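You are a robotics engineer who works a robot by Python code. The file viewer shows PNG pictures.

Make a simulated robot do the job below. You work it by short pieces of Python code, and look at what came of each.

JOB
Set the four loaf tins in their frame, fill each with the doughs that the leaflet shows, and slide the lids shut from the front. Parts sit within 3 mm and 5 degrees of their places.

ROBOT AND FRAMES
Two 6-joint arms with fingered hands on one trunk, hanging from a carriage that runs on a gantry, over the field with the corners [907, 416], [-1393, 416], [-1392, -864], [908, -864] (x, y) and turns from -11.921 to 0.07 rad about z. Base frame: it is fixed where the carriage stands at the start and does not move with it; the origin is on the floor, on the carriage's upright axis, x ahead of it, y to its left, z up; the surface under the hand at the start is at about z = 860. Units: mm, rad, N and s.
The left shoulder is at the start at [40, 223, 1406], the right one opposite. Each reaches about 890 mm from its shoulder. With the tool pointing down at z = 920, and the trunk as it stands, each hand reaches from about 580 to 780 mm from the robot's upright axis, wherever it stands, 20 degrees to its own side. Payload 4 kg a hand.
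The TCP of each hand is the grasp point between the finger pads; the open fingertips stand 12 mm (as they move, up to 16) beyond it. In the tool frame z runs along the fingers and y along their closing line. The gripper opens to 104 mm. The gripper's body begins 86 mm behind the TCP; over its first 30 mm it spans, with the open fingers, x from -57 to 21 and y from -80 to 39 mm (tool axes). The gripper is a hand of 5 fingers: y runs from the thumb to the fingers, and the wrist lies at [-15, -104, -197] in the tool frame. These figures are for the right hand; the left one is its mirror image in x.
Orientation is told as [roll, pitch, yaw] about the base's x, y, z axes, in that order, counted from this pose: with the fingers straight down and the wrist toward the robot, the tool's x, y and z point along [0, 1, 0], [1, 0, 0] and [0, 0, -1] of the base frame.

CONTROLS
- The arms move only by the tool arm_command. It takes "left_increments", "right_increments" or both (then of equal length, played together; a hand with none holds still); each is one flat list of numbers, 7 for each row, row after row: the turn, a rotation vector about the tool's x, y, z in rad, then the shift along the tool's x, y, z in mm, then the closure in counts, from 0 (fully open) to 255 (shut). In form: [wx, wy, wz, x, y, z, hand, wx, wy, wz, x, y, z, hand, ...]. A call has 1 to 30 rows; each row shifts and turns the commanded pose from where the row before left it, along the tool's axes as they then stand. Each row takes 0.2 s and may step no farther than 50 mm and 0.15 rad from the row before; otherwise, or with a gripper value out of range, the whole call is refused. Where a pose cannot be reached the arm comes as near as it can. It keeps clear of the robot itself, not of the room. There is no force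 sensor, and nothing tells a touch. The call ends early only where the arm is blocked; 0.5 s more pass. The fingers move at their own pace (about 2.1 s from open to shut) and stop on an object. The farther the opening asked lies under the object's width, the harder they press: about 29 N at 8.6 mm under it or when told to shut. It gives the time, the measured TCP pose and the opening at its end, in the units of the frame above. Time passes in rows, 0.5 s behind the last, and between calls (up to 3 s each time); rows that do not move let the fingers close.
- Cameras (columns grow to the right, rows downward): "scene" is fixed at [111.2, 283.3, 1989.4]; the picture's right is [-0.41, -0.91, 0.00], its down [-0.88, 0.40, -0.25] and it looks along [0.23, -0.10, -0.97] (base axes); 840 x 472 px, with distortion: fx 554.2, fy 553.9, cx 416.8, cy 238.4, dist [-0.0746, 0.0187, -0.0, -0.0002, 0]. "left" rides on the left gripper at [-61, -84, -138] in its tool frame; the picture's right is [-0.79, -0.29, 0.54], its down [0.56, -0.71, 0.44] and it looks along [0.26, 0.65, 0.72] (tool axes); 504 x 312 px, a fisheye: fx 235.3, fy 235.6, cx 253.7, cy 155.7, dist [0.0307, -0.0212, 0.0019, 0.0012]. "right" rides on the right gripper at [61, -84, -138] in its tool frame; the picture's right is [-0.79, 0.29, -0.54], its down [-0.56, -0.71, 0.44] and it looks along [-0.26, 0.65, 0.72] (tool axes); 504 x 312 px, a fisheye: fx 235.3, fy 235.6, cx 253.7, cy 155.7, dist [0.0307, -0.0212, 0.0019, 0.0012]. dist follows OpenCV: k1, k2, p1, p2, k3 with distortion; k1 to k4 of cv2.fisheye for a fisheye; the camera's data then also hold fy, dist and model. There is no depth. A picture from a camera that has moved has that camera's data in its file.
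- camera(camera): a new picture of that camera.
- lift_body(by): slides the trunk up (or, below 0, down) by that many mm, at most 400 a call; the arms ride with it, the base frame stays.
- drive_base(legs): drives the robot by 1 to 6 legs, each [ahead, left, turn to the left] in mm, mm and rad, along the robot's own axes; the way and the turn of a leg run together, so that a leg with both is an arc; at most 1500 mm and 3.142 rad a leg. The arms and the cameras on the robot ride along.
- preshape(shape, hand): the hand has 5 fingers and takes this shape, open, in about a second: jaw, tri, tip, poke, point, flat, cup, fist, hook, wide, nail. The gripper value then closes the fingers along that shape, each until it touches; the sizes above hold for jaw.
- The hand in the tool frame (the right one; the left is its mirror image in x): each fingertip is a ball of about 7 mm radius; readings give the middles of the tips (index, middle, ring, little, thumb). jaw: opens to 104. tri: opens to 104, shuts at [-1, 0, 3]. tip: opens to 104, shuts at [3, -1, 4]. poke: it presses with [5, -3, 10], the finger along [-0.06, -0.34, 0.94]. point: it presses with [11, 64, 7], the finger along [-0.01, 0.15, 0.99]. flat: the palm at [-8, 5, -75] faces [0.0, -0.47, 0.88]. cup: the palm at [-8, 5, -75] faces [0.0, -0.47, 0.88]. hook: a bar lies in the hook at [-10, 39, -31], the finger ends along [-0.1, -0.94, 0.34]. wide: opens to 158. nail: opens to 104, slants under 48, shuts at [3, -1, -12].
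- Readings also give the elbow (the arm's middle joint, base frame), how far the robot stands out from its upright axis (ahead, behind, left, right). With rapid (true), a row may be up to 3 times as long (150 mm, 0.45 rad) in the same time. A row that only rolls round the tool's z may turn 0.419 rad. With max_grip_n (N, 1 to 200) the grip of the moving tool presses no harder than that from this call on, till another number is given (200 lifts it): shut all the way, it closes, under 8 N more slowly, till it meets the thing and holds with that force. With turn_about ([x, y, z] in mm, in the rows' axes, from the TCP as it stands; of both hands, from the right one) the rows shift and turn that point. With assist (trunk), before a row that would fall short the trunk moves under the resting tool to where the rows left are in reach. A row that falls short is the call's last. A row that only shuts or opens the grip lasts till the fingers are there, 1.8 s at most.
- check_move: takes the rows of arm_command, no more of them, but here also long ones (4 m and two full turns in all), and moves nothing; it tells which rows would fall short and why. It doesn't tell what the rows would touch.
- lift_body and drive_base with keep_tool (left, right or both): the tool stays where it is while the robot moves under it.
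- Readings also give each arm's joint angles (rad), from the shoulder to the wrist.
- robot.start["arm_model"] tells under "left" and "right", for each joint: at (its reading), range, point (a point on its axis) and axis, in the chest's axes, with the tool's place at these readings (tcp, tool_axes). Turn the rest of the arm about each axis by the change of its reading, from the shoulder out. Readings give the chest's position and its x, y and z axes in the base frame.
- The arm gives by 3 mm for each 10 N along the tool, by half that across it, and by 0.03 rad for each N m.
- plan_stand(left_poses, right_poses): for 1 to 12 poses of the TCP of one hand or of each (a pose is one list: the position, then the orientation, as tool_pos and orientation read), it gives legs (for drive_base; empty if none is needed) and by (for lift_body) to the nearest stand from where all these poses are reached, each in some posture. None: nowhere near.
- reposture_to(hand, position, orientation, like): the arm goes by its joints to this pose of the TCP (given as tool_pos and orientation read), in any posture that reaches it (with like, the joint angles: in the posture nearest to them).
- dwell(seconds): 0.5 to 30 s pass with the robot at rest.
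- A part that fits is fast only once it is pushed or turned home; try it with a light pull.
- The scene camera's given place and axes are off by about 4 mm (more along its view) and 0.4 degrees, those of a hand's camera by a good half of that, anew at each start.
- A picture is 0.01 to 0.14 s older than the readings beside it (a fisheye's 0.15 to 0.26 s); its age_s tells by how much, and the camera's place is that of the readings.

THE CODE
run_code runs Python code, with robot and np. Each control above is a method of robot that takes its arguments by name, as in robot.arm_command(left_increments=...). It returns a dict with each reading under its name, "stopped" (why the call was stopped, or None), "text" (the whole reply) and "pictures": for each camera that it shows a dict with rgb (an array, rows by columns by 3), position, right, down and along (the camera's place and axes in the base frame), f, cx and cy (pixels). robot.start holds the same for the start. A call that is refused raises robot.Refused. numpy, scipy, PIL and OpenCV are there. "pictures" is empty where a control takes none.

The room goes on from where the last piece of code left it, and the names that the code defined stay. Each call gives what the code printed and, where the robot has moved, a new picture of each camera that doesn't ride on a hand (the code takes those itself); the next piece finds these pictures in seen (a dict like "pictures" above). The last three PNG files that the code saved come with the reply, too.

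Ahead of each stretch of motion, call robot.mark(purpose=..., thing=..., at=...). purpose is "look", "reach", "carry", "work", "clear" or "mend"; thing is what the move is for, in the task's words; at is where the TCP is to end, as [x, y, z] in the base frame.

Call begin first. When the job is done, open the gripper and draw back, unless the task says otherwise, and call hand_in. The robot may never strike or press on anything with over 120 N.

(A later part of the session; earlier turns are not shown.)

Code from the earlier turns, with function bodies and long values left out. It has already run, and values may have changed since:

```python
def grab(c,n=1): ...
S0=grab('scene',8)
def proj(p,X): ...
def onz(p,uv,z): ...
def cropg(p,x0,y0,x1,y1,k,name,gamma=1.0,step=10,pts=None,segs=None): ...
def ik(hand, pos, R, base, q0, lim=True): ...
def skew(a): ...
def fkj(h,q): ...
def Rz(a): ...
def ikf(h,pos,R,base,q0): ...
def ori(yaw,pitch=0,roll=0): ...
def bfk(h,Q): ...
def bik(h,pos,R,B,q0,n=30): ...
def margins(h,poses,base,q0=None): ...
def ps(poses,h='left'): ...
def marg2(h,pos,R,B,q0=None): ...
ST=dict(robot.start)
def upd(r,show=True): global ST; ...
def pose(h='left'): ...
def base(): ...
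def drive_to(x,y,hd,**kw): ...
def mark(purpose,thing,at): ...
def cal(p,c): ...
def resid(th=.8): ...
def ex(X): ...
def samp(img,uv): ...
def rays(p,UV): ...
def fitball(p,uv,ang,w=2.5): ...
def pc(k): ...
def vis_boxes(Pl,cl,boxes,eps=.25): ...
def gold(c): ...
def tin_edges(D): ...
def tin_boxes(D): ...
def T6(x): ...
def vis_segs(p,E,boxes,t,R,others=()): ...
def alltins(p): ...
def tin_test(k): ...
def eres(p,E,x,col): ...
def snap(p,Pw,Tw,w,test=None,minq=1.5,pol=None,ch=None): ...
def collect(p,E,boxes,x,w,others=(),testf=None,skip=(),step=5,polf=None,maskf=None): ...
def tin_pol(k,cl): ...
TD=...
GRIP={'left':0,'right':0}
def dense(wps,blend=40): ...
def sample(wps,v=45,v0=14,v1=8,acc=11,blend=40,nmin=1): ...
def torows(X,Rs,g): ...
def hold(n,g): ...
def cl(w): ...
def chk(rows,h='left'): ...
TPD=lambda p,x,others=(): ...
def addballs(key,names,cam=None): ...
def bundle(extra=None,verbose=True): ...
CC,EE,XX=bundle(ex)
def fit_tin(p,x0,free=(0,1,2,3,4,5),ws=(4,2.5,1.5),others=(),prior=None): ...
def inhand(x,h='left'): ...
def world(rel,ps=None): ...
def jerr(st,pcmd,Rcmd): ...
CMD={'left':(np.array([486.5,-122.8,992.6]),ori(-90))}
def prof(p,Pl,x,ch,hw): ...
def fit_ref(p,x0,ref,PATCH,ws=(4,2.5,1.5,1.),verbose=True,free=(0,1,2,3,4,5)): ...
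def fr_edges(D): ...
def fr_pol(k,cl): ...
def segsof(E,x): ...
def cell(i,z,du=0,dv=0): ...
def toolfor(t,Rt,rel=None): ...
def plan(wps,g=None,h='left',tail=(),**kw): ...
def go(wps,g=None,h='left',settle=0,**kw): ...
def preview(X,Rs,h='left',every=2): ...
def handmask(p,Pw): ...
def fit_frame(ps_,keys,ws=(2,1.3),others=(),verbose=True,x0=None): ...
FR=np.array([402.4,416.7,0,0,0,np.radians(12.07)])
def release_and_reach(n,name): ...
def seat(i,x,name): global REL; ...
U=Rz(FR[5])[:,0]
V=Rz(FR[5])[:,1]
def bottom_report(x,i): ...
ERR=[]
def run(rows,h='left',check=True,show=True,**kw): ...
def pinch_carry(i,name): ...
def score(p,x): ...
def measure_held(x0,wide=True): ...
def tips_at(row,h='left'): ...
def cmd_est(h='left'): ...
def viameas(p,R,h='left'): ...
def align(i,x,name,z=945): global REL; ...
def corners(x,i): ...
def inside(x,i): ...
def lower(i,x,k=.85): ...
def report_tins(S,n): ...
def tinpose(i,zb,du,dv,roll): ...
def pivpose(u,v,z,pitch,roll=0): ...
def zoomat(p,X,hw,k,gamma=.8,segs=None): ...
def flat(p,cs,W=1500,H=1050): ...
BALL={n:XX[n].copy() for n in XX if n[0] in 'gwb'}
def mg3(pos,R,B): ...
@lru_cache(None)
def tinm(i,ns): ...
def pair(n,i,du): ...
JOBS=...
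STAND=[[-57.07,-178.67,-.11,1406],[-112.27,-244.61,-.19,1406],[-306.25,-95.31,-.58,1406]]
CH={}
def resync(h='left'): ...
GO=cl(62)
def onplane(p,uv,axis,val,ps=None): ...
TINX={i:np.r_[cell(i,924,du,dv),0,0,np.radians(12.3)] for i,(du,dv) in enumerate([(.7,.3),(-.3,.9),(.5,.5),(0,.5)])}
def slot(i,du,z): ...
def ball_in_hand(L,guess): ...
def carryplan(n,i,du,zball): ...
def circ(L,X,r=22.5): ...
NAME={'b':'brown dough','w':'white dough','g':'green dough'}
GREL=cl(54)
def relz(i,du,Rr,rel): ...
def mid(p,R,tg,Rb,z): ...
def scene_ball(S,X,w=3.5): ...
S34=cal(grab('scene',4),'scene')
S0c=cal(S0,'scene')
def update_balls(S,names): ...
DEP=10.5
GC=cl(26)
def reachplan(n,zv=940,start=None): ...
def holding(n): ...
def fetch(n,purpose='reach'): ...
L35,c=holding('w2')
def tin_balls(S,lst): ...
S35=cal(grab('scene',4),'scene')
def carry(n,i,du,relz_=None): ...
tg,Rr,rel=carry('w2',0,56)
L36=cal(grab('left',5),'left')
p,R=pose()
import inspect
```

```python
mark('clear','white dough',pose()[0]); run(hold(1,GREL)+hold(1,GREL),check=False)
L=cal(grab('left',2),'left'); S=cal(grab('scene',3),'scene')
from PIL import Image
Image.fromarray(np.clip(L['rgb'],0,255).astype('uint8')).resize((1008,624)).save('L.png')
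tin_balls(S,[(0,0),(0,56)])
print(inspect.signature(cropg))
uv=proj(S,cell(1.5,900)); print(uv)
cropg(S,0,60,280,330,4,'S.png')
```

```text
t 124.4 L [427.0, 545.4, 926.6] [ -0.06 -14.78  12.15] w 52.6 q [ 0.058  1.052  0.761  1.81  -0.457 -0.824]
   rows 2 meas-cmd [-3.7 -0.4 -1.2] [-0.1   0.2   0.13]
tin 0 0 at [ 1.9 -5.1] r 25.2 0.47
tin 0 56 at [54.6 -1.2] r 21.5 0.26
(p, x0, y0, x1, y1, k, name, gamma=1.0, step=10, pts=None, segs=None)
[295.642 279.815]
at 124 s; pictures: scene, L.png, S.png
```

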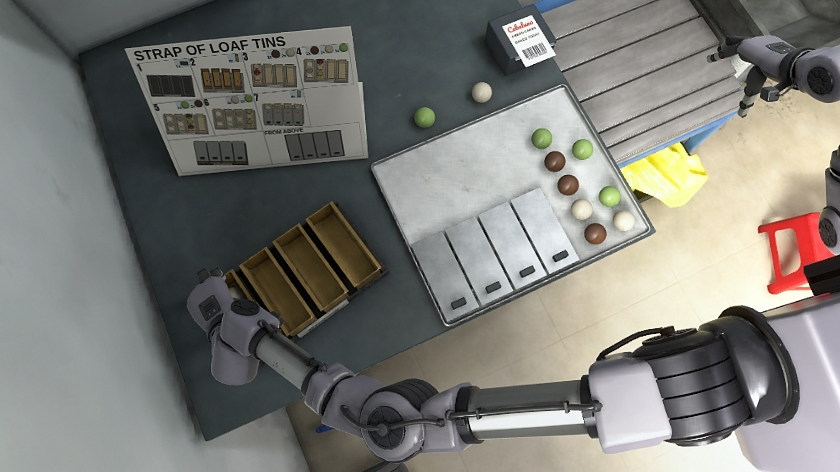

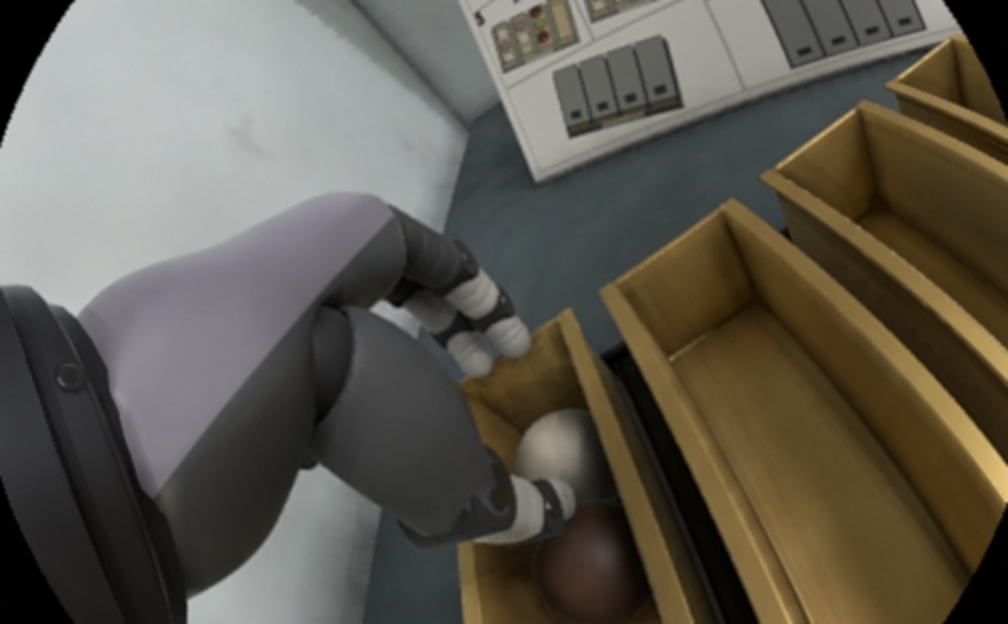

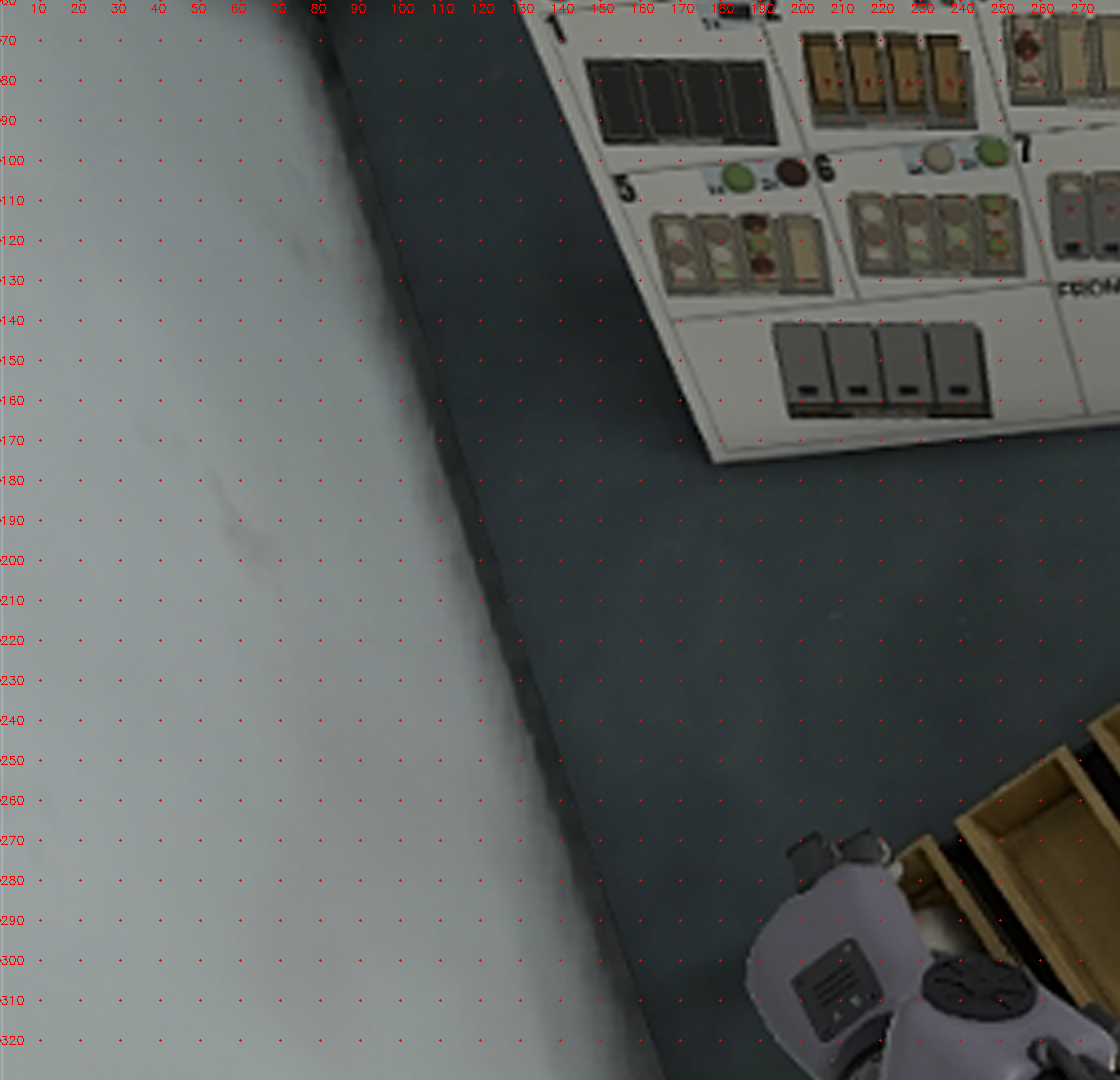

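```python
update_balls(S,['w1','g1'])
rows,X,Rs=reachplan('w1'); print(len(rows)); print(X.round(0)); print(chk(rows))
```

```text
w1 [-0.1 -0. ] 22.6 0.07; g1 [ 0.1 -0.1] 22.8 0.1; 
22
[[ 431.  546.  928.]
 [ 431.  546.  939.]
 [ 433.  539.  957.]
 [ 441.  511.  962.]
 [ 453.  472.  962.]
 [ 466.  430.  961.]
 [ 479.  388.  961.]
 [ 492.  346.  961.]
 [ 505.  304.  961.]
 [ 518.  262.  960.]
 [ 531.  220.  959.]
 [ 544.  178.  958.]
 [ 557.  136.  955.]
 [ 570.   95.  953.]
 [ 583.   53.  950.]
 [ 596.   11.  948.]
 [ 609.  -31.  945.]
 [ 622.  -73.  943.]
 [ 633. -109.  938.]
 [ 637. -121.  913.]
 [ 637. -121.  895.]
 [ 637. -121.  889.]
 [ 637. -121.  887.]]
(True, 'every row is in reach')
at 124 s; pictures: scene
```

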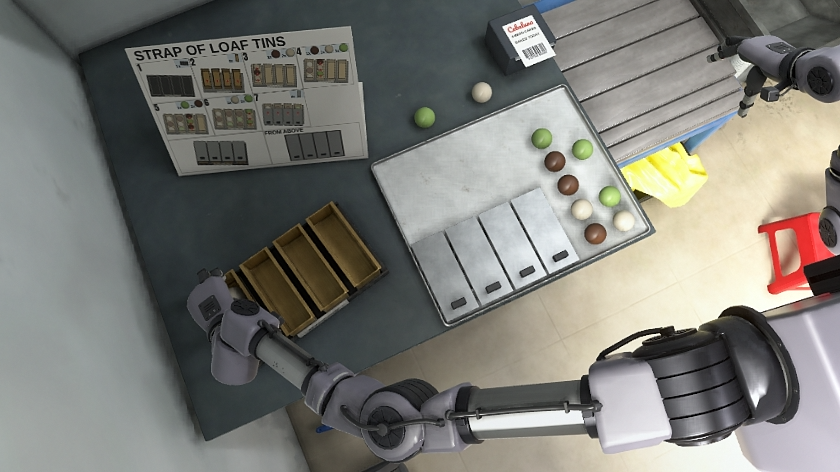

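```python
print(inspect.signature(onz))
for uv,z in [((368,158),860),((178,175),860),((351,26),1120),((125,48),1120),((505,75),860),((486,42),860),((489,22),960),((508,57),960)]:
    print(uv,onz(S,uv,z).round(0))
cropg(S,440,0,620,130,6,'S.png')
```

```text
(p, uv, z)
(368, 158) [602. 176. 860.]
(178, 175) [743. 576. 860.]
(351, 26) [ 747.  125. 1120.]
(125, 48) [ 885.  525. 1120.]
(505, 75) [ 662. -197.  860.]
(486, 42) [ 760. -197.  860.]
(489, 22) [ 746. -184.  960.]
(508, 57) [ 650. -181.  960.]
at 124 s; pictures: S.png
```

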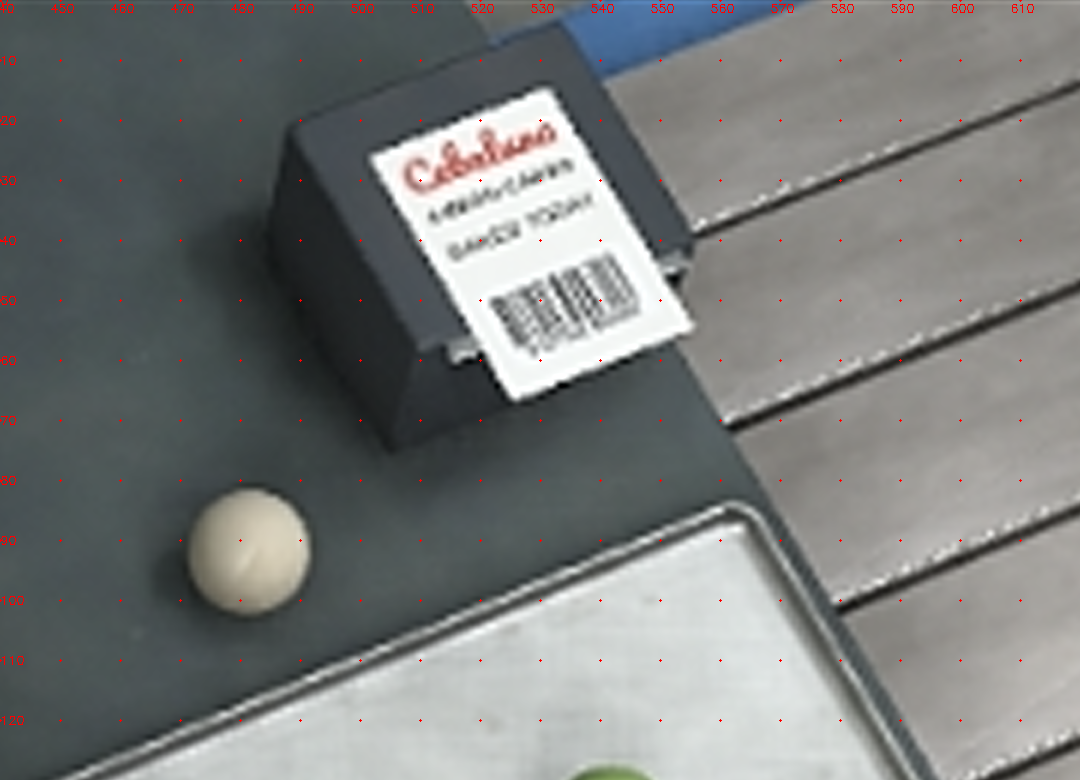

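```python
fetch('w1')
L,c=holding('w1'); print(c, ST.get('left_opening'))
def saveL(L,name='L.png',k=2): Image.fromarray(np.clip(L['rgb'],0,255).astype('uint8')).resize((504*k,312*k),Image.BICUBIC).save(name)
saveL(L)
S=cal(grab('scene',3),'scene'); tin_balls(S,[(0,0),(0,56)])
```

```text
t 129.2 L [636.7, -119.9, 887.2] [  0.06  -0.06 -14.9 ] w 62.4 q [ 0.749 -0.127  0.607 -0.11  -0.716  0.021]
   rows 22 meas-cmd [-0.2  1.   0.5] [ 0.04 -0.07  0.1 ]
t 130.7 L [637.1, -119.7, 887.7] [  0.06  -0.06 -14.9 ] w 33.5 q [ 0.747 -0.127  0.611 -0.108 -0.716  0.021]
   rows 1 meas-cmd [0.2 1.2 1. ] [ 0.04 -0.07  0.1 ]
[[-7.9, 22.9, 3.9], [10.2, 22.4, 4.2]] [-0.2, -25.2, 3.0]
[182.306 172.429 155.367] None
tin 0 0 at [1.5 1.7] r 22.9 0.16
tin 0 56 at [47.9 -5.4] r 21.8 0.42
at 131 s; pictures: scene, L.png
```

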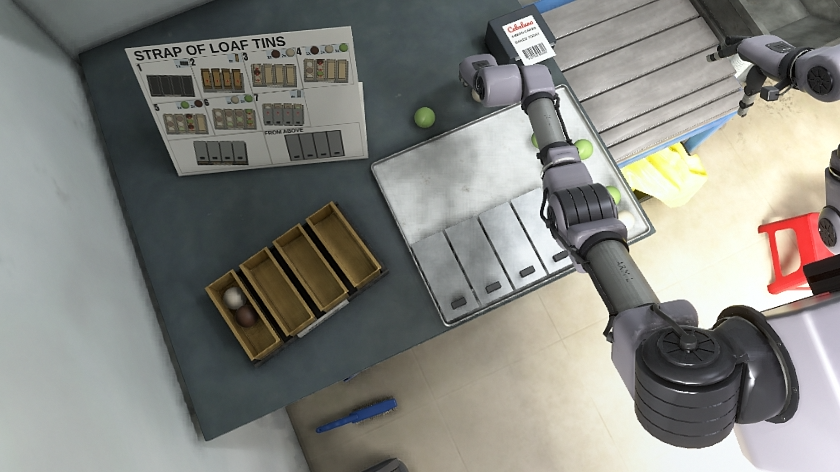

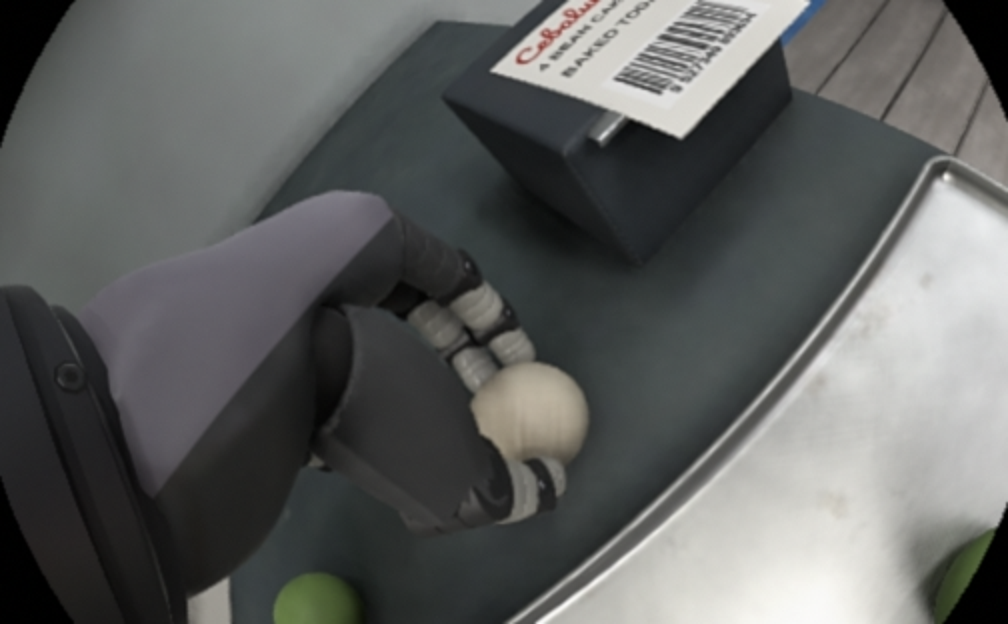

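```python
S=cal(grab('scene',8),'scene')
th=np.linspace(0,2*np.pi,24)
def ballpts(P,X,r=22.5,n=24):
    d=X-P['position']; d/=np.linalg.norm(d); a=np.cross(d,[1,0,0]); a/=np.linalg.norm(a); b=np.cross(d,a)
    return [X+r*(np.cos(t)*a+np.sin(t)*b) for t in np.linspace(0,2*np.pi,n,endpoint=False)]
cropg(S,200,265,290,365,11,'S.png',gamma=.7)
```

```text
at 131 s; pictures: S.png
```

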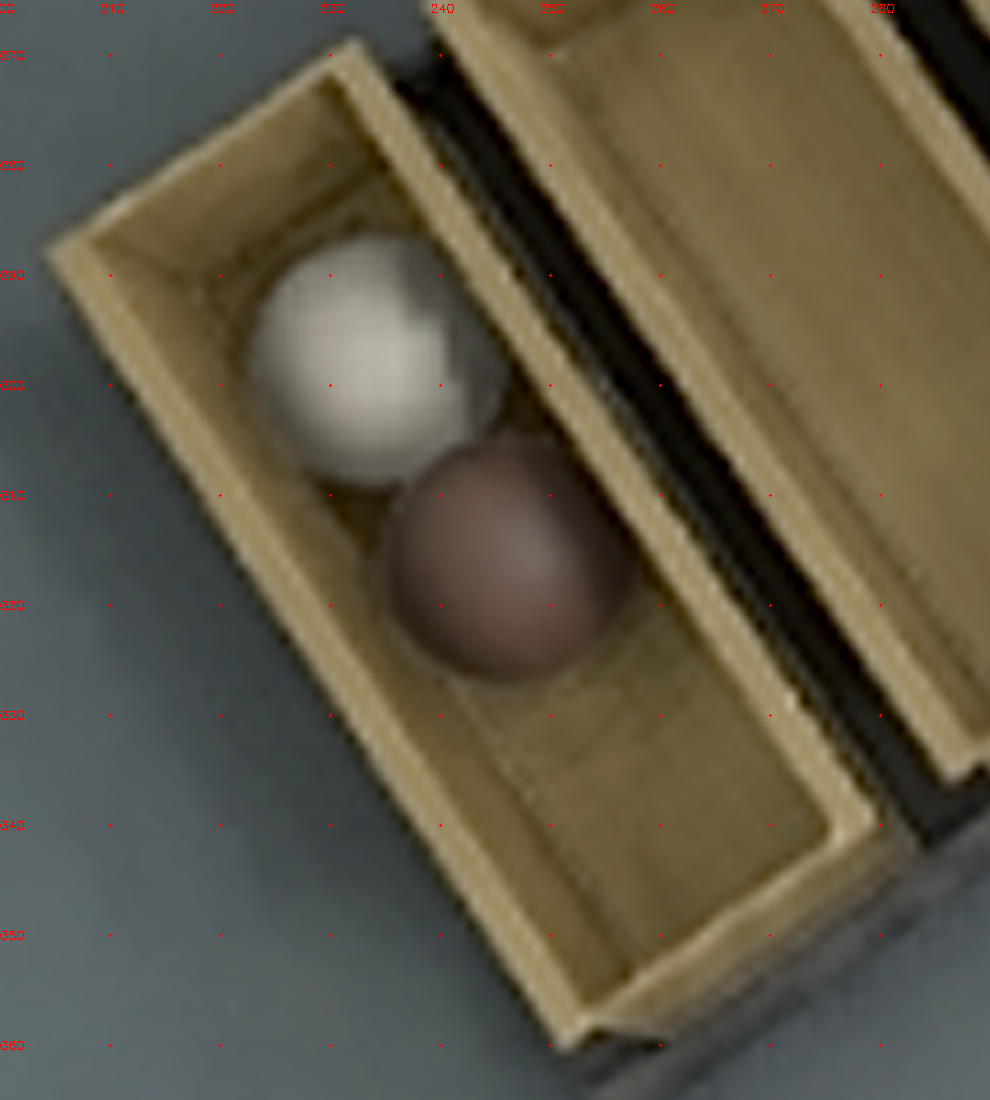

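```python
tg,Rr,rel=carry('w1',0,-56)
L,c=holding('w1'); print(c); saveL(L)
print(ST['left_fingertips'])
print(TD, tin_boxes(TD))
```

```text
release ball z 926.5
t 135.8 L [322.2, 523.7, 937.2] [  0.11  -0.06 -19.71] w 28.3 q [-0.173  1.223  0.773  2.129 -0.929 -1.325]
   rows 23 meas-cmd [-1.3  1.6  0.2] [ 0.09 -0.09  0.29]
   off [-1.   1.8  0.2]
[179.143 170.163 154.653]
[[-6.3, 20.3, 3.5], [10.3, 19.8, 4.1], [26.8, -3.2, -66.7], [43.0, -7.2, -70.8], [0.4, -22.5, 2.7]]
{'L': 173.5, 'W': np.float64(66.24247822996735), 'Wb': 56, 'ti': 1.7, 'te': 2.5, 'H': 55, 'fl': np.float64(2.3986615495401313), 'tf': 1.5} [((-86.75, 26.3, -55), (86.75, 28.0, 0)), ((-86.75, -28.0, -55), (86.75, -26.3, 0)), ((84.25, -28.0, -55), (86.75, 28.0, 0)), ((-86.75, -28.0, -55), (-84.25, 28.0, 0)), ((-86.75, -28.0, -55), (86.75, 28.0, np.float64(-52.60133845045987))), ((-86.75, 26.3, -1.5), (86.75, np.float64(33.12123911498367), 0)), ((-86.75, np.float64(-33.12123911498367), -1.5), (86.75, -26.3, 0))]
at 136 s; pictures: scene, L.png
```

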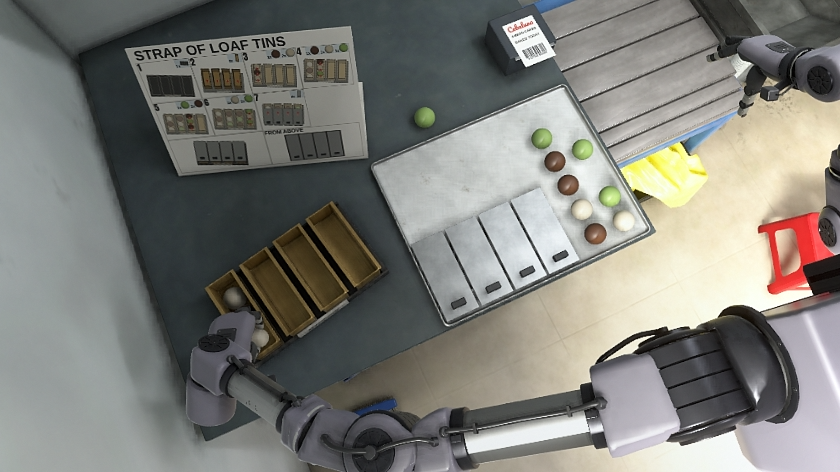

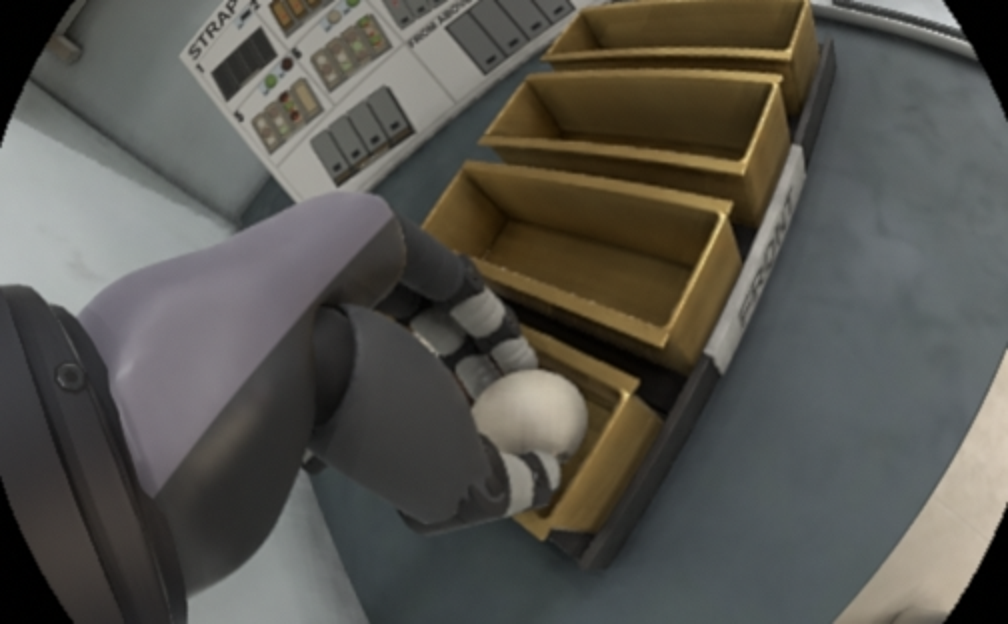

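```python
mark('clear','white dough',pose()[0]); run(hold(1,GREL)+hold(1,GREL),check=False)
L=cal(grab('left',2),'left'); S=cal(grab('scene',4),'scene')
cropg(L,180,130,380,312,5,'L.png',gamma=.8,step=0,segs=circ(L,slot(0,-56,886)))
cropg(S,200,265,290,365,9,'S.png',gamma=.7,step=0,segs=circ(S,slot(0,-56,886))+circ(S,slot(0,0,886))+circ(S,slot(0,56,886)))
tin_balls(S,[(0,-56)])
```

```text
t 137.4 L [322.3, 523.8, 937.5] [  0.11  -0.06 -19.71] w 53.3 q [-0.175  1.225  0.775  2.129 -0.927 -1.325]
   rows 2 meas-cmd [-1.2  1.7  0.5] [ 0.09 -0.09  0.29]
tin 0 -56 at [-56.8   2.6] r 22.2 0.42
at 137 s; pictures: scene, L.png, S.png
```

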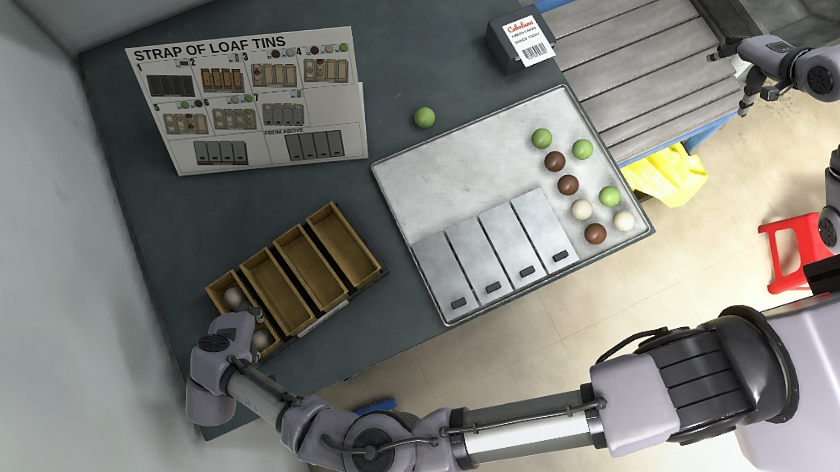

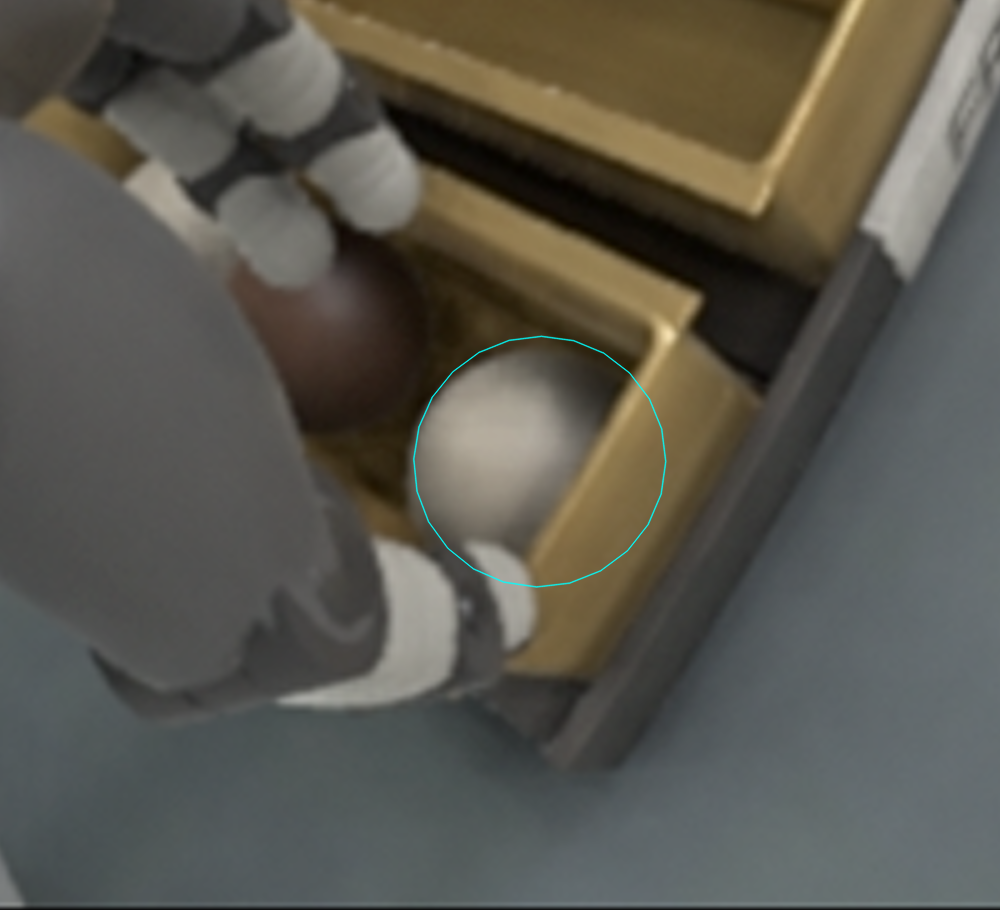

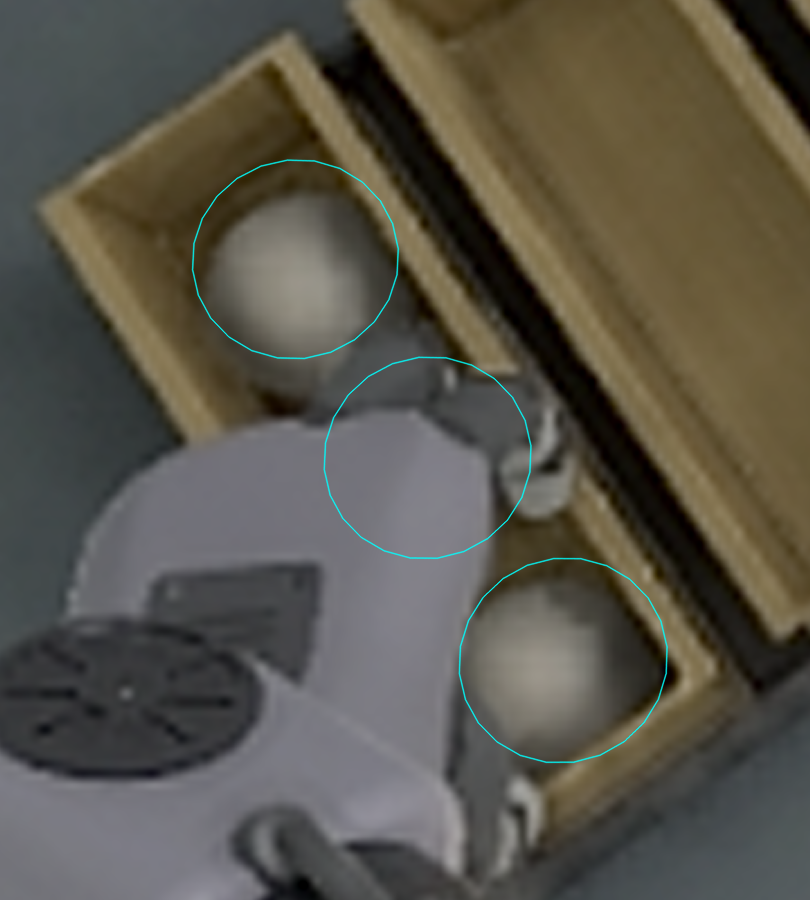

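```python
def rel_tin(i,X): return ((X-slot(i,0,886))@Rz(TINX[i][5]))[:2].round(1)
print(rel_tin(0,onz(S,(234.4,297.9),886)), rel_tin(0,onz(S,(246.2,315.8),886)))
Rn=ori(5,-20)
tipc=np.array([-5,-3,10])-7*np.array([.06,-.34,.94])   # middle of the poking tip, left hand
def at_tip(du,dv,z,R): return slot(0,du,z)+dv*V-R@tipc
pa=at_tip(24,-2,945,Rn); print(pa, U,V)
rows,X,Rs=plan([(CMD['left'][0]+[8,2,14],CMD['left'][1],10),(pa,Rn)],GREL,v=36,v0=12,v1=10); print(X.round(0),chk(rows))
```

```text
[46.8  2. ] [1.6 2.2]
[400.635 543.481 948.426] [0.978 0.209 0.   ] [-0.209  0.978  0.   ]
[[324. 522. 937.]
 [329. 524. 947.]
 [340. 526. 951.]
 [351. 530. 950.]
 [364. 533. 950.]
 [378. 537. 949.]
 [389. 540. 949.]
 [397. 542. 949.]
 [401. 543. 948.]] (True, 'every row is in reach')
at 137 s; pictures: scene
```

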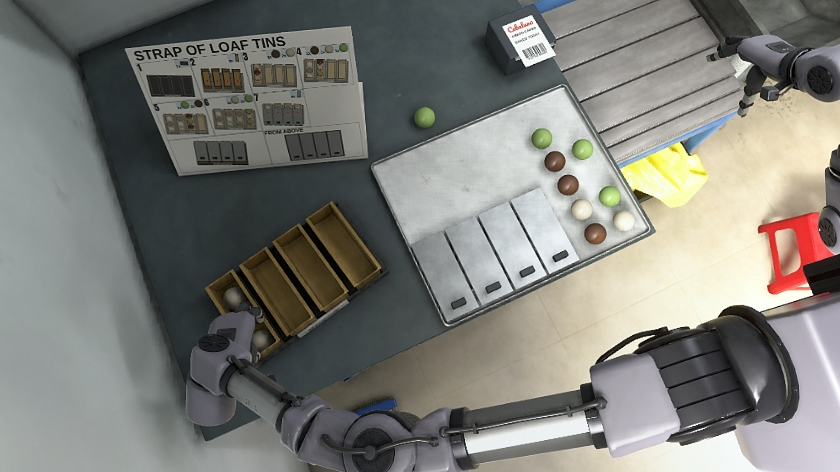

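```python
pa=at_tip(24,2,950,Rn)
mark('mend','white dough',at_tip(33,2,908,Rn))
go([(CMD['left'][0]+[8,2,14],CMD['left'][1],10),(pa,Rn)],GREL,v=36,v0=12,v1=10)
r=upd(robot.preshape(shape='poke',hand='left')); GRIP['left']=0
print(ST['left_fingertips']); print(r['text'][:600])
L=cal(grab('left',2),'left'); S=cal(grab('scene',3),'scene')
p,R=pose(); ft=np.array(ST['left_fingertips'])
print([ (rel_tin(0,p+R@f),round((p+R@f)[2],1)) for f in ft])
cropg(L,130,80,380,312,4,'L.png',gamma=.8,step=0,segs=circ(L,slot(0,47,886)+2*V)+circ(L,slot(0,1.6,886)+2*V),pts=[p+R@f for f in ft])
```

```text
t 139.4 L [399.8, 548.6, 955.0] [ -0.11 -19.82   4.81] w 53.7 q [-0.131  1.18   0.742  2.463 -0.546 -1.333]
   rows 8 meas-cmd [0.  1.2 1.6] [-0.12  0.17 -0.23]
t 141.0 L [399.9, 548.7, 955.3] [  0.06 -19.77   5.27] w 0.2 q [-0.145  1.185  0.756  2.471 -0.529 -1.325]
[[-5.2, -1.1, 2.9], [9.6, -3.5, -41.1], [25.2, -6.6, -48.1], [42.1, -8.1, -56.9], [-17.9, 31.7, -16.2]]
clock: 141.0
left_tool_pos: [399.9, 548.7, 955.3]
left_orientation: [0.001, -0.345, 0.092]
left_gripper_width: 0.2
left_shape: poke
left_fingertips: [[-5.2, -1.1, 2.9], [9.6, -3.5, -41.1], [25.2, -6.6, -48.1], [42.1, -8.1, -56.9], [-17.9, 31.7, -16.2]]
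left_joint angles: [-0.145, 1.185, 0.0, 0.756, 2.471, -0.529, -1.325]
left_elbow: [54.3, 341.8, 1273.6]
right_tool_pos: [357.8, -462.4, 1116.5]
right_orientation: [0.003, -0.001, -0.162]
right_gripper_width: 103.4
right_shape: jaw
right_fingertips: [[10.7, 57.5, 3.4], [-9.6, 58.6, 4.1], [-31.1, 59.5, -0.1], [-55.4, 55.1, -17.3], [0.1, -60.4, 2.0
[(array([23.8,  3.6]), np.float64(952.2)), (array([ 8.6, 20.3]), np.float64(992.8)), (array([ 5.3, 36.4]), np.float64(998.4)), (array([ 3. , 53.7]), np.float64(1006.1)), (array([ 46.5, -12.1]), np.float64(981.2))]
at 141 s; pictures: scene, L.png
```

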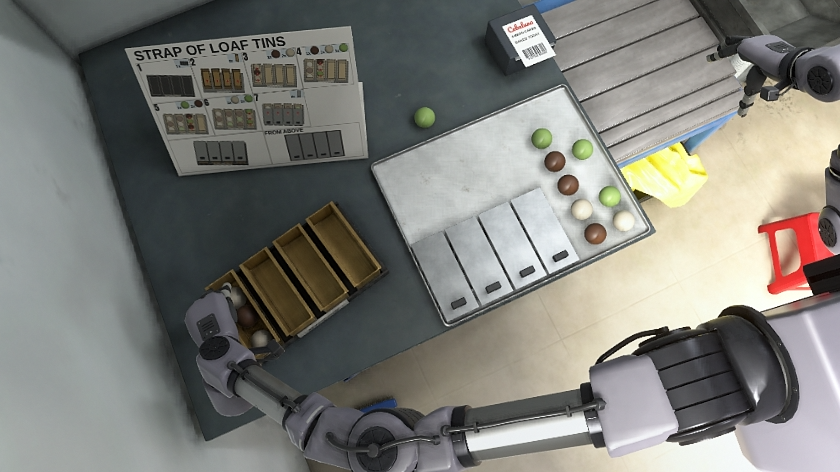

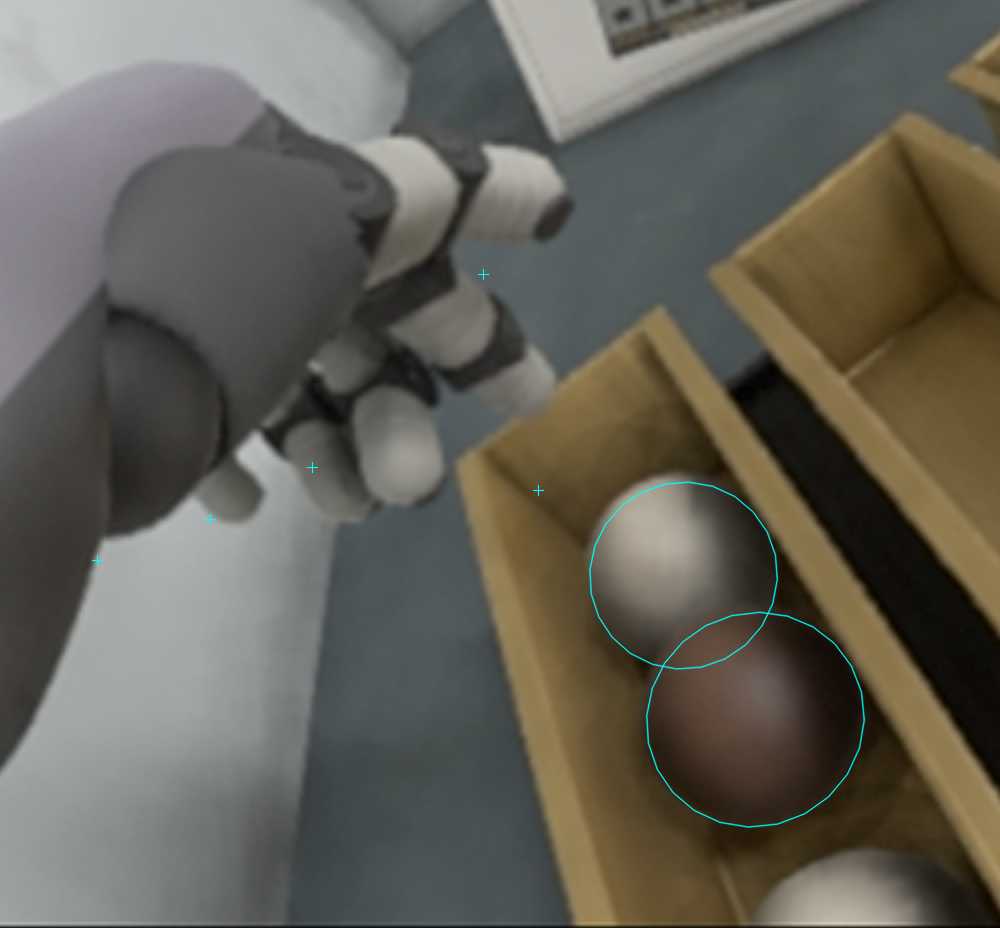

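```python
tipc=np.array(ST['left_fingertips'][0]); Rn=pose()[1]
a=viameas(at_tip(24.5,2.5,906.5,Rn),Rn); b=(a[0]+10.5*U,a[1])
rows1,X,Rs=plan([a],0,v=22,v0=10,v1=5); 
go([a],0,v=22,v0=10,v1=5,tail=(.7,))
p,R=pose(); print(rel_tin(0,p+R@tipc),(p+R@tipc)[2])
b=viameas(at_tip(35.5,2.5,906.5,R),R)
go([b],0,v=4,v0=4,v1=4,settle=1)
p,R=pose(); print(rel_tin(0,p+R@np.array(ST['left_fingertips'][0])),(p+R@tipc)[2])
L=cal(grab('left',2),'left')
cropg(L,130,80,380,312,4,'L.png',gamma=.8,step=0,segs=circ(L,slot(0,56,886)+2*V)+circ(L,slot(0,1.6,886)+2*V),pts=[p+R@tipc])
```

```text
Traceback (most recent call last):
  File "code92", line 5, in <module>
    go([a],0,v=22,v0=10,v1=5,tail=(.7,))
    ~~^^^^^^^^^^^^^^^^^^^^^^^^^^^^^^^^^^
  File "code33", line 37, in go
    rows,X,Rs=plan(wps,g,h,**kw); return run(rows+hold(settle,rows[-1][6]),h)
                                         ~~~^^^^^^^^^^^^^^^^^^^^^^^^^^^^^^^^^
  File "code49", line 5, in run
    r=_run(rows,h,check,show,**kw); ERR.append((dict(ST),CMD[h],rows,h)); return r
  File "code33", line 27, in run
    if not ok: raise RuntimeError(t)
               ^^^^^^^^^^^^^^^^^^^^^
RuntimeError: left hand would fall short: row 4 (row 4: the arm is stretched; short by 3.0 mm and 0.0 rad; the last pose is in reach with the trunk moved by -50.0 mm; with assist the robot looks for a place from which the rows are in reach)
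at 141 s; pictures: scene
```

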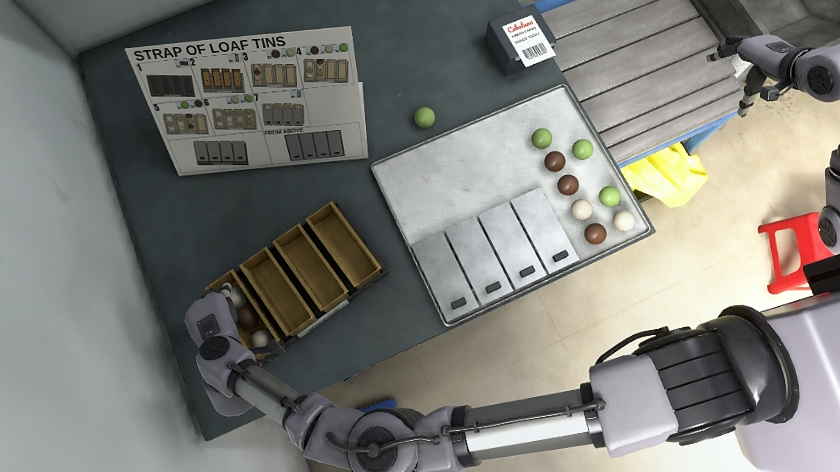

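```python
Rn=ori(20,-20)
a=viameas(at_tip(24.5,2.5,906.5,Rn),Rn); b=(a[0]+11*U,a[1]); a0=viameas(at_tip(24.5,2.5,930,Rn),Rn)
rows1,X,Rs=plan([a0+(8,),a+(0,),b],0,v=22,v0=10,v1=5); print(chk(rows1)); preview(X,Rs)
if chk(rows1)[0]:
    go([a0+(8,),a],0,v=22,v0=12,v1=5,tail=(.7,))
    p,R=pose(); print(rel_tin(0,p+R@tipc),(p+R@tipc)[2])
    b=viameas(at_tip(35.5,2.5,906.5,R),R)
    go([b],0,v=4,v0=4,v1=4,settle=1)
    p,R=pose(); print(rel_tin(0,p+R@np.array(ST['left_fingertips'][0])),(p+R@tipc)[2])
    L=cal(grab('left',2),'left')
    cropg(L,130,80,380,312,4,'L.png',gamma=.8,step=0,segs=circ(L,slot(0,56,886)+2*V)+circ(L,slot(0,1.6,886)+2*V),pts=[p+R@tipc])
```

```text
(True, 'every row is in reach')
0 [400. 547. 953.] [-0.14  1.18  0.76  2.47 -0.53 -1.33] [0.38]
2 [400. 547. 946.] [-0.22  1.19  0.86  2.48 -0.37 -1.24] [0.22]
4 [399. 546. 935.] [-0.31  1.16  1.03  2.08 -0.13 -0.75] [-0.02]
6 [403. 547. 908.] [-0.19  1.04  0.95  1.78 -0.14 -0.58] [-0.01]
7 [410. 549. 908.] [-0.13  1.03  0.91  1.79 -0.17 -0.64] [0.02]
Traceback (most recent call last):
  File "code93", line 6, in <module>
    go([a0+(8,),a],0,v=22,v0=12,v1=5,tail=(.7,))
    ~~^^^^^^^^^^^^^^^^^^^^^^^^^^^^^^^^^^^^^^^^^^
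  File "code33", line 37, in go
    rows,X,Rs=plan(wps,g,h,**kw); return run(rows+hold(settle,rows[-1][6]),h)
                                         ~~~^^^^^^^^^^^^^^^^^^^^^^^^^^^^^^^^^
  File "code49", line 5, in run
    r=_run(rows,h,check,show,**kw); ERR.append((dict(ST),CMD[h],rows,h)); return r
  File "code33", line 27, in run
    if not ok: raise RuntimeError(t)
               ^^^^^^^^^^^^^^^^^^^^^
RuntimeError: left hand would fall short: row 5 (row 5: the arm can't take that pose from this posture; short by 5.0 mm and 0.035 rad; another posture of the arm reaches the last pose; with assist the robot looks for a place from which the rows are in reach)
at 141 s; pictures: scene
```

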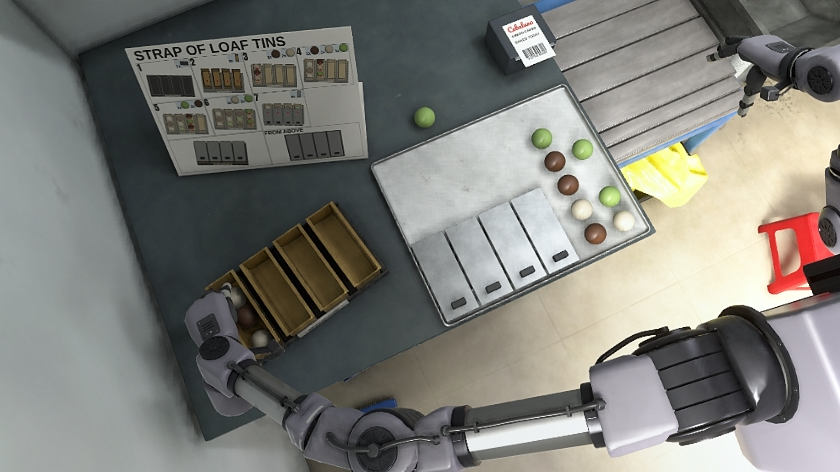

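```python
for yw,pt in [(12,-12),(10,-10),(12,-15),(8,-10)]:
    Rn=ori(yw,pt)
    a=viameas(at_tip(24.5,2.5,906.5,Rn),Rn); b=(a[0]+12*U,a[1]); a0=viameas(at_tip(24.5,2.5,930,Rn),Rn)
    rows1,X,Rs=plan([a0+(8,),a+(0,),b],0,v=22,v0=10,v1=5); print(yw,pt,chk(rows1)); preview(X,Rs,every=3)
```

```text
12 -12 (True, 'every row is in reach')
0 [400. 547. 953.] [-0.14  1.18  0.76  2.47 -0.53 -1.33] [0.38]
3 [400. 547. 936.] [-0.15  1.14  0.89  2.   -0.41 -0.84] [0.26]
6 [412. 549. 908.] [ 0.14  1.02  0.63  1.81 -0.53 -0.94] [0.28]
10 -10 (True, 'every row is in reach')
0 [400. 547. 953.] [-0.14  1.18  0.76  2.47 -0.53 -1.33] [0.38]
3 [401. 547. 936.] [-0.1   1.14  0.85  1.97 -0.48 -0.86] [0.33]
6 [413. 549. 908.] [ 0.29  1.    0.48  1.76 -0.64 -1.04] [0.13]
12 -15 (True, 'every row is in reach')
0 [400. 547. 953.] [-0.14  1.18  0.76  2.47 -0.53 -1.33] [0.38]
3 [400. 547. 934.] [-0.17  1.15  0.88  2.11 -0.38 -0.93] [0.23]
6 [412. 549. 908.] [ 0.11  1.03  0.63  1.96 -0.5  -1.05] [0.28]
8 -10 (False, 'left hand would fall short: row 6 (row 6: the arm is stretched; short by 5.0 mm and 0.0 rad; the last pose is in reach with the trunk moved by -50.0 mm; with assist the robot looks for a place from which the rows are in reach)')
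0 [400. 547. 953.] [-0.14  1.18  0.76  2.47 -0.53 -1.33] [0.38]
3 [401. 547. 936.] [-0.06  1.13  0.8   1.98 -0.53 -0.93] [0.38]
6 [413. 549. 908.] [ 0.38  1.    0.37  1.77 -0.7  -1.16] [-0.21]
at 141 s; pictures: scene
```

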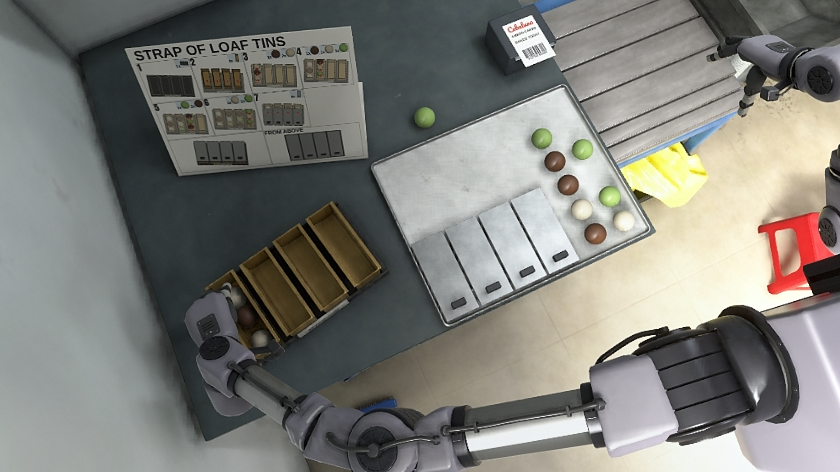

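```python
Rn=ori(13,-14)
a=viameas(at_tip(24.5,2,906.5,Rn),Rn); a0=viameas(at_tip(24.5,2,930,Rn),Rn)
go([a0+(8,),a],0,v=22,v0=12,v1=5,tail=(.7,))
p,R=pose(); print(rel_tin(0,p+R@tipc),(p+R@tipc)[2])
b=viameas(at_tip(35.5,2,906.5,R),R)
go([b],0,v=4,v0=4,v1=4,settle=1)
p,R=pose(); print(rel_tin(0,p+R@np.array(ST['left_fingertips'][0])),(p+R@tipc)[2])
L=cal(grab('left',2),'left')
cropg(L,130,80,380,312,4,'L.png',gamma=.8,step=0,segs=circ(L,slot(0,56,886)+2*V)+circ(L,slot(0,1.6,886)+2*V),pts=[p+R@tipc])
```

```text
t 142.7 L [399.8, 548.1, 910.6] [ -0.06 -13.87  12.66] w 0.2 q [-0.058  1.07   0.794  1.936 -0.414 -0.871]
   rows 6 meas-cmd [-0.6  2.1  2.9] [-0.05  0.36 -0.07]
[23.9  2.9] 907.5259447549254
t 144.2 L [410.4, 546.3, 907.3] [  0.   -13.98  12.55] w 0.2 q [ 0.065  1.031  0.695  1.881 -0.468 -0.927]
   rows 5 meas-cmd [-1.5 -1.2  0.6] [ 0.03  0.27 -0.17]
[21.4  0.6] 904.2201550780718
at 144 s; pictures: scene, L.png
```

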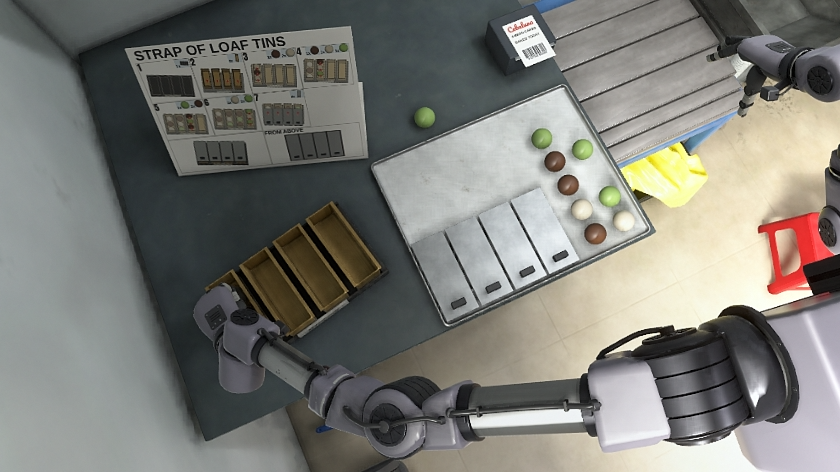

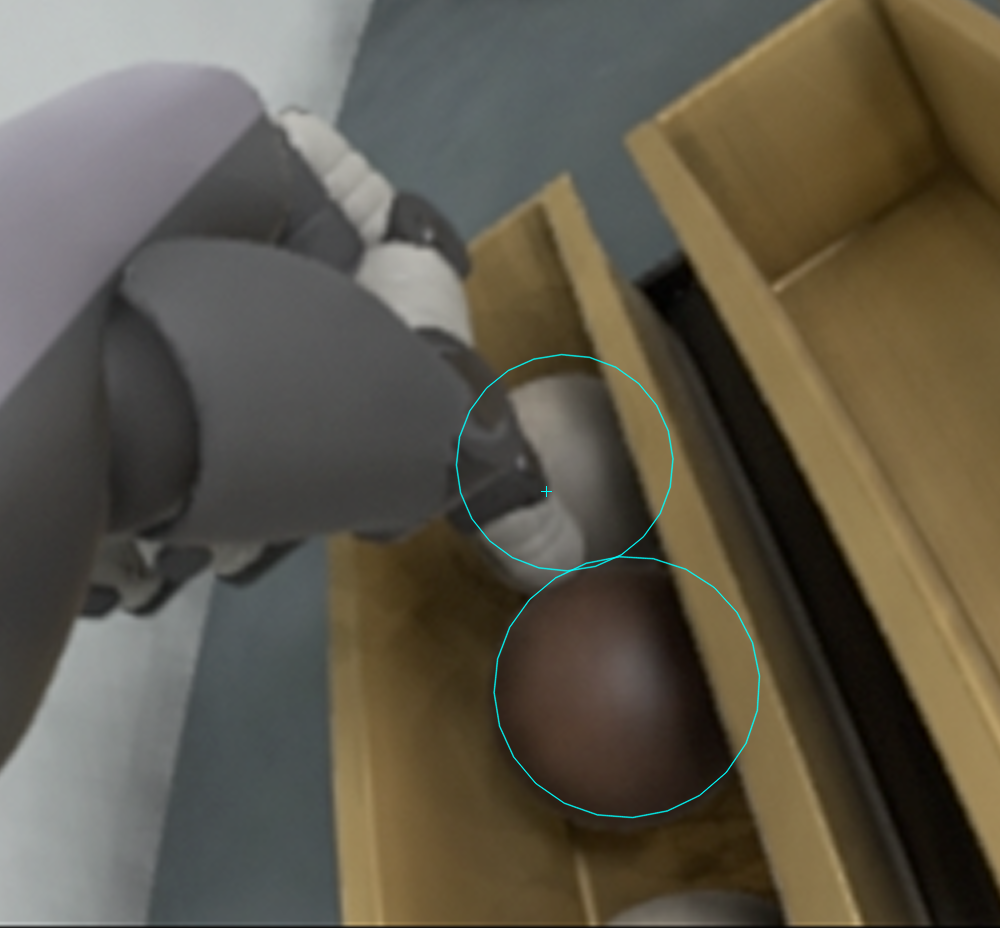

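```python
for e in ERR[-3:]: print(e[0]['left_fingertips'], e[0]['left_gripper_width'])
p,R=pose(); ft=np.array(ST['left_fingertips'])
print([ (rel_tin(0,p+R@f),round((p+R@f)[2],1)) for f in ft])
L=cal(grab('left',3),'left'); S=cal(grab('scene',4),'scene')
cropg(L,200,130,340,290,7,'L.png',gamma=.7,step=0,pts=[p+R@f for f in ft])
cropg(S,180,255,290,365,8,'S.png',gamma=.7,step=0,segs=tin_edges(TINX[0],TD)[:0] if 0 else None)
```

```text
[[-9.3, 34.1, 3.5], [10.3, 34.3, 3.4], [26.1, -6.5, -55.1], [42.1, -9.1, -62.6], [0.3, -35.2, 3.1]] 53.7
[[-4.6, -11.8, -3.1], [10.3, -3.2, -46.5], [26.0, -7.7, -56.0], [41.4, -10.0, -61.4], [-13.6, 29.5, -64.3]] 0.2
[[-3.5, -12.8, -1.6], [10.3, -3.2, -46.5], [26.0, -7.7, -56.0], [41.4, -10.0, -61.4], [-13.6, 29.5, -64.3]] 0.2
[(array([21.4,  0.6]), np.float64(905.8)), (array([19.9, 14.4]), np.float64(951.6)), (array([13.1, 30. ]), np.float64(959.8)), (array([ 9.5, 45.4]), np.float64(964.5)), (array([47.4, -9.4]), np.float64(976.8))]
at 144 s; pictures: L.png, S.png
```

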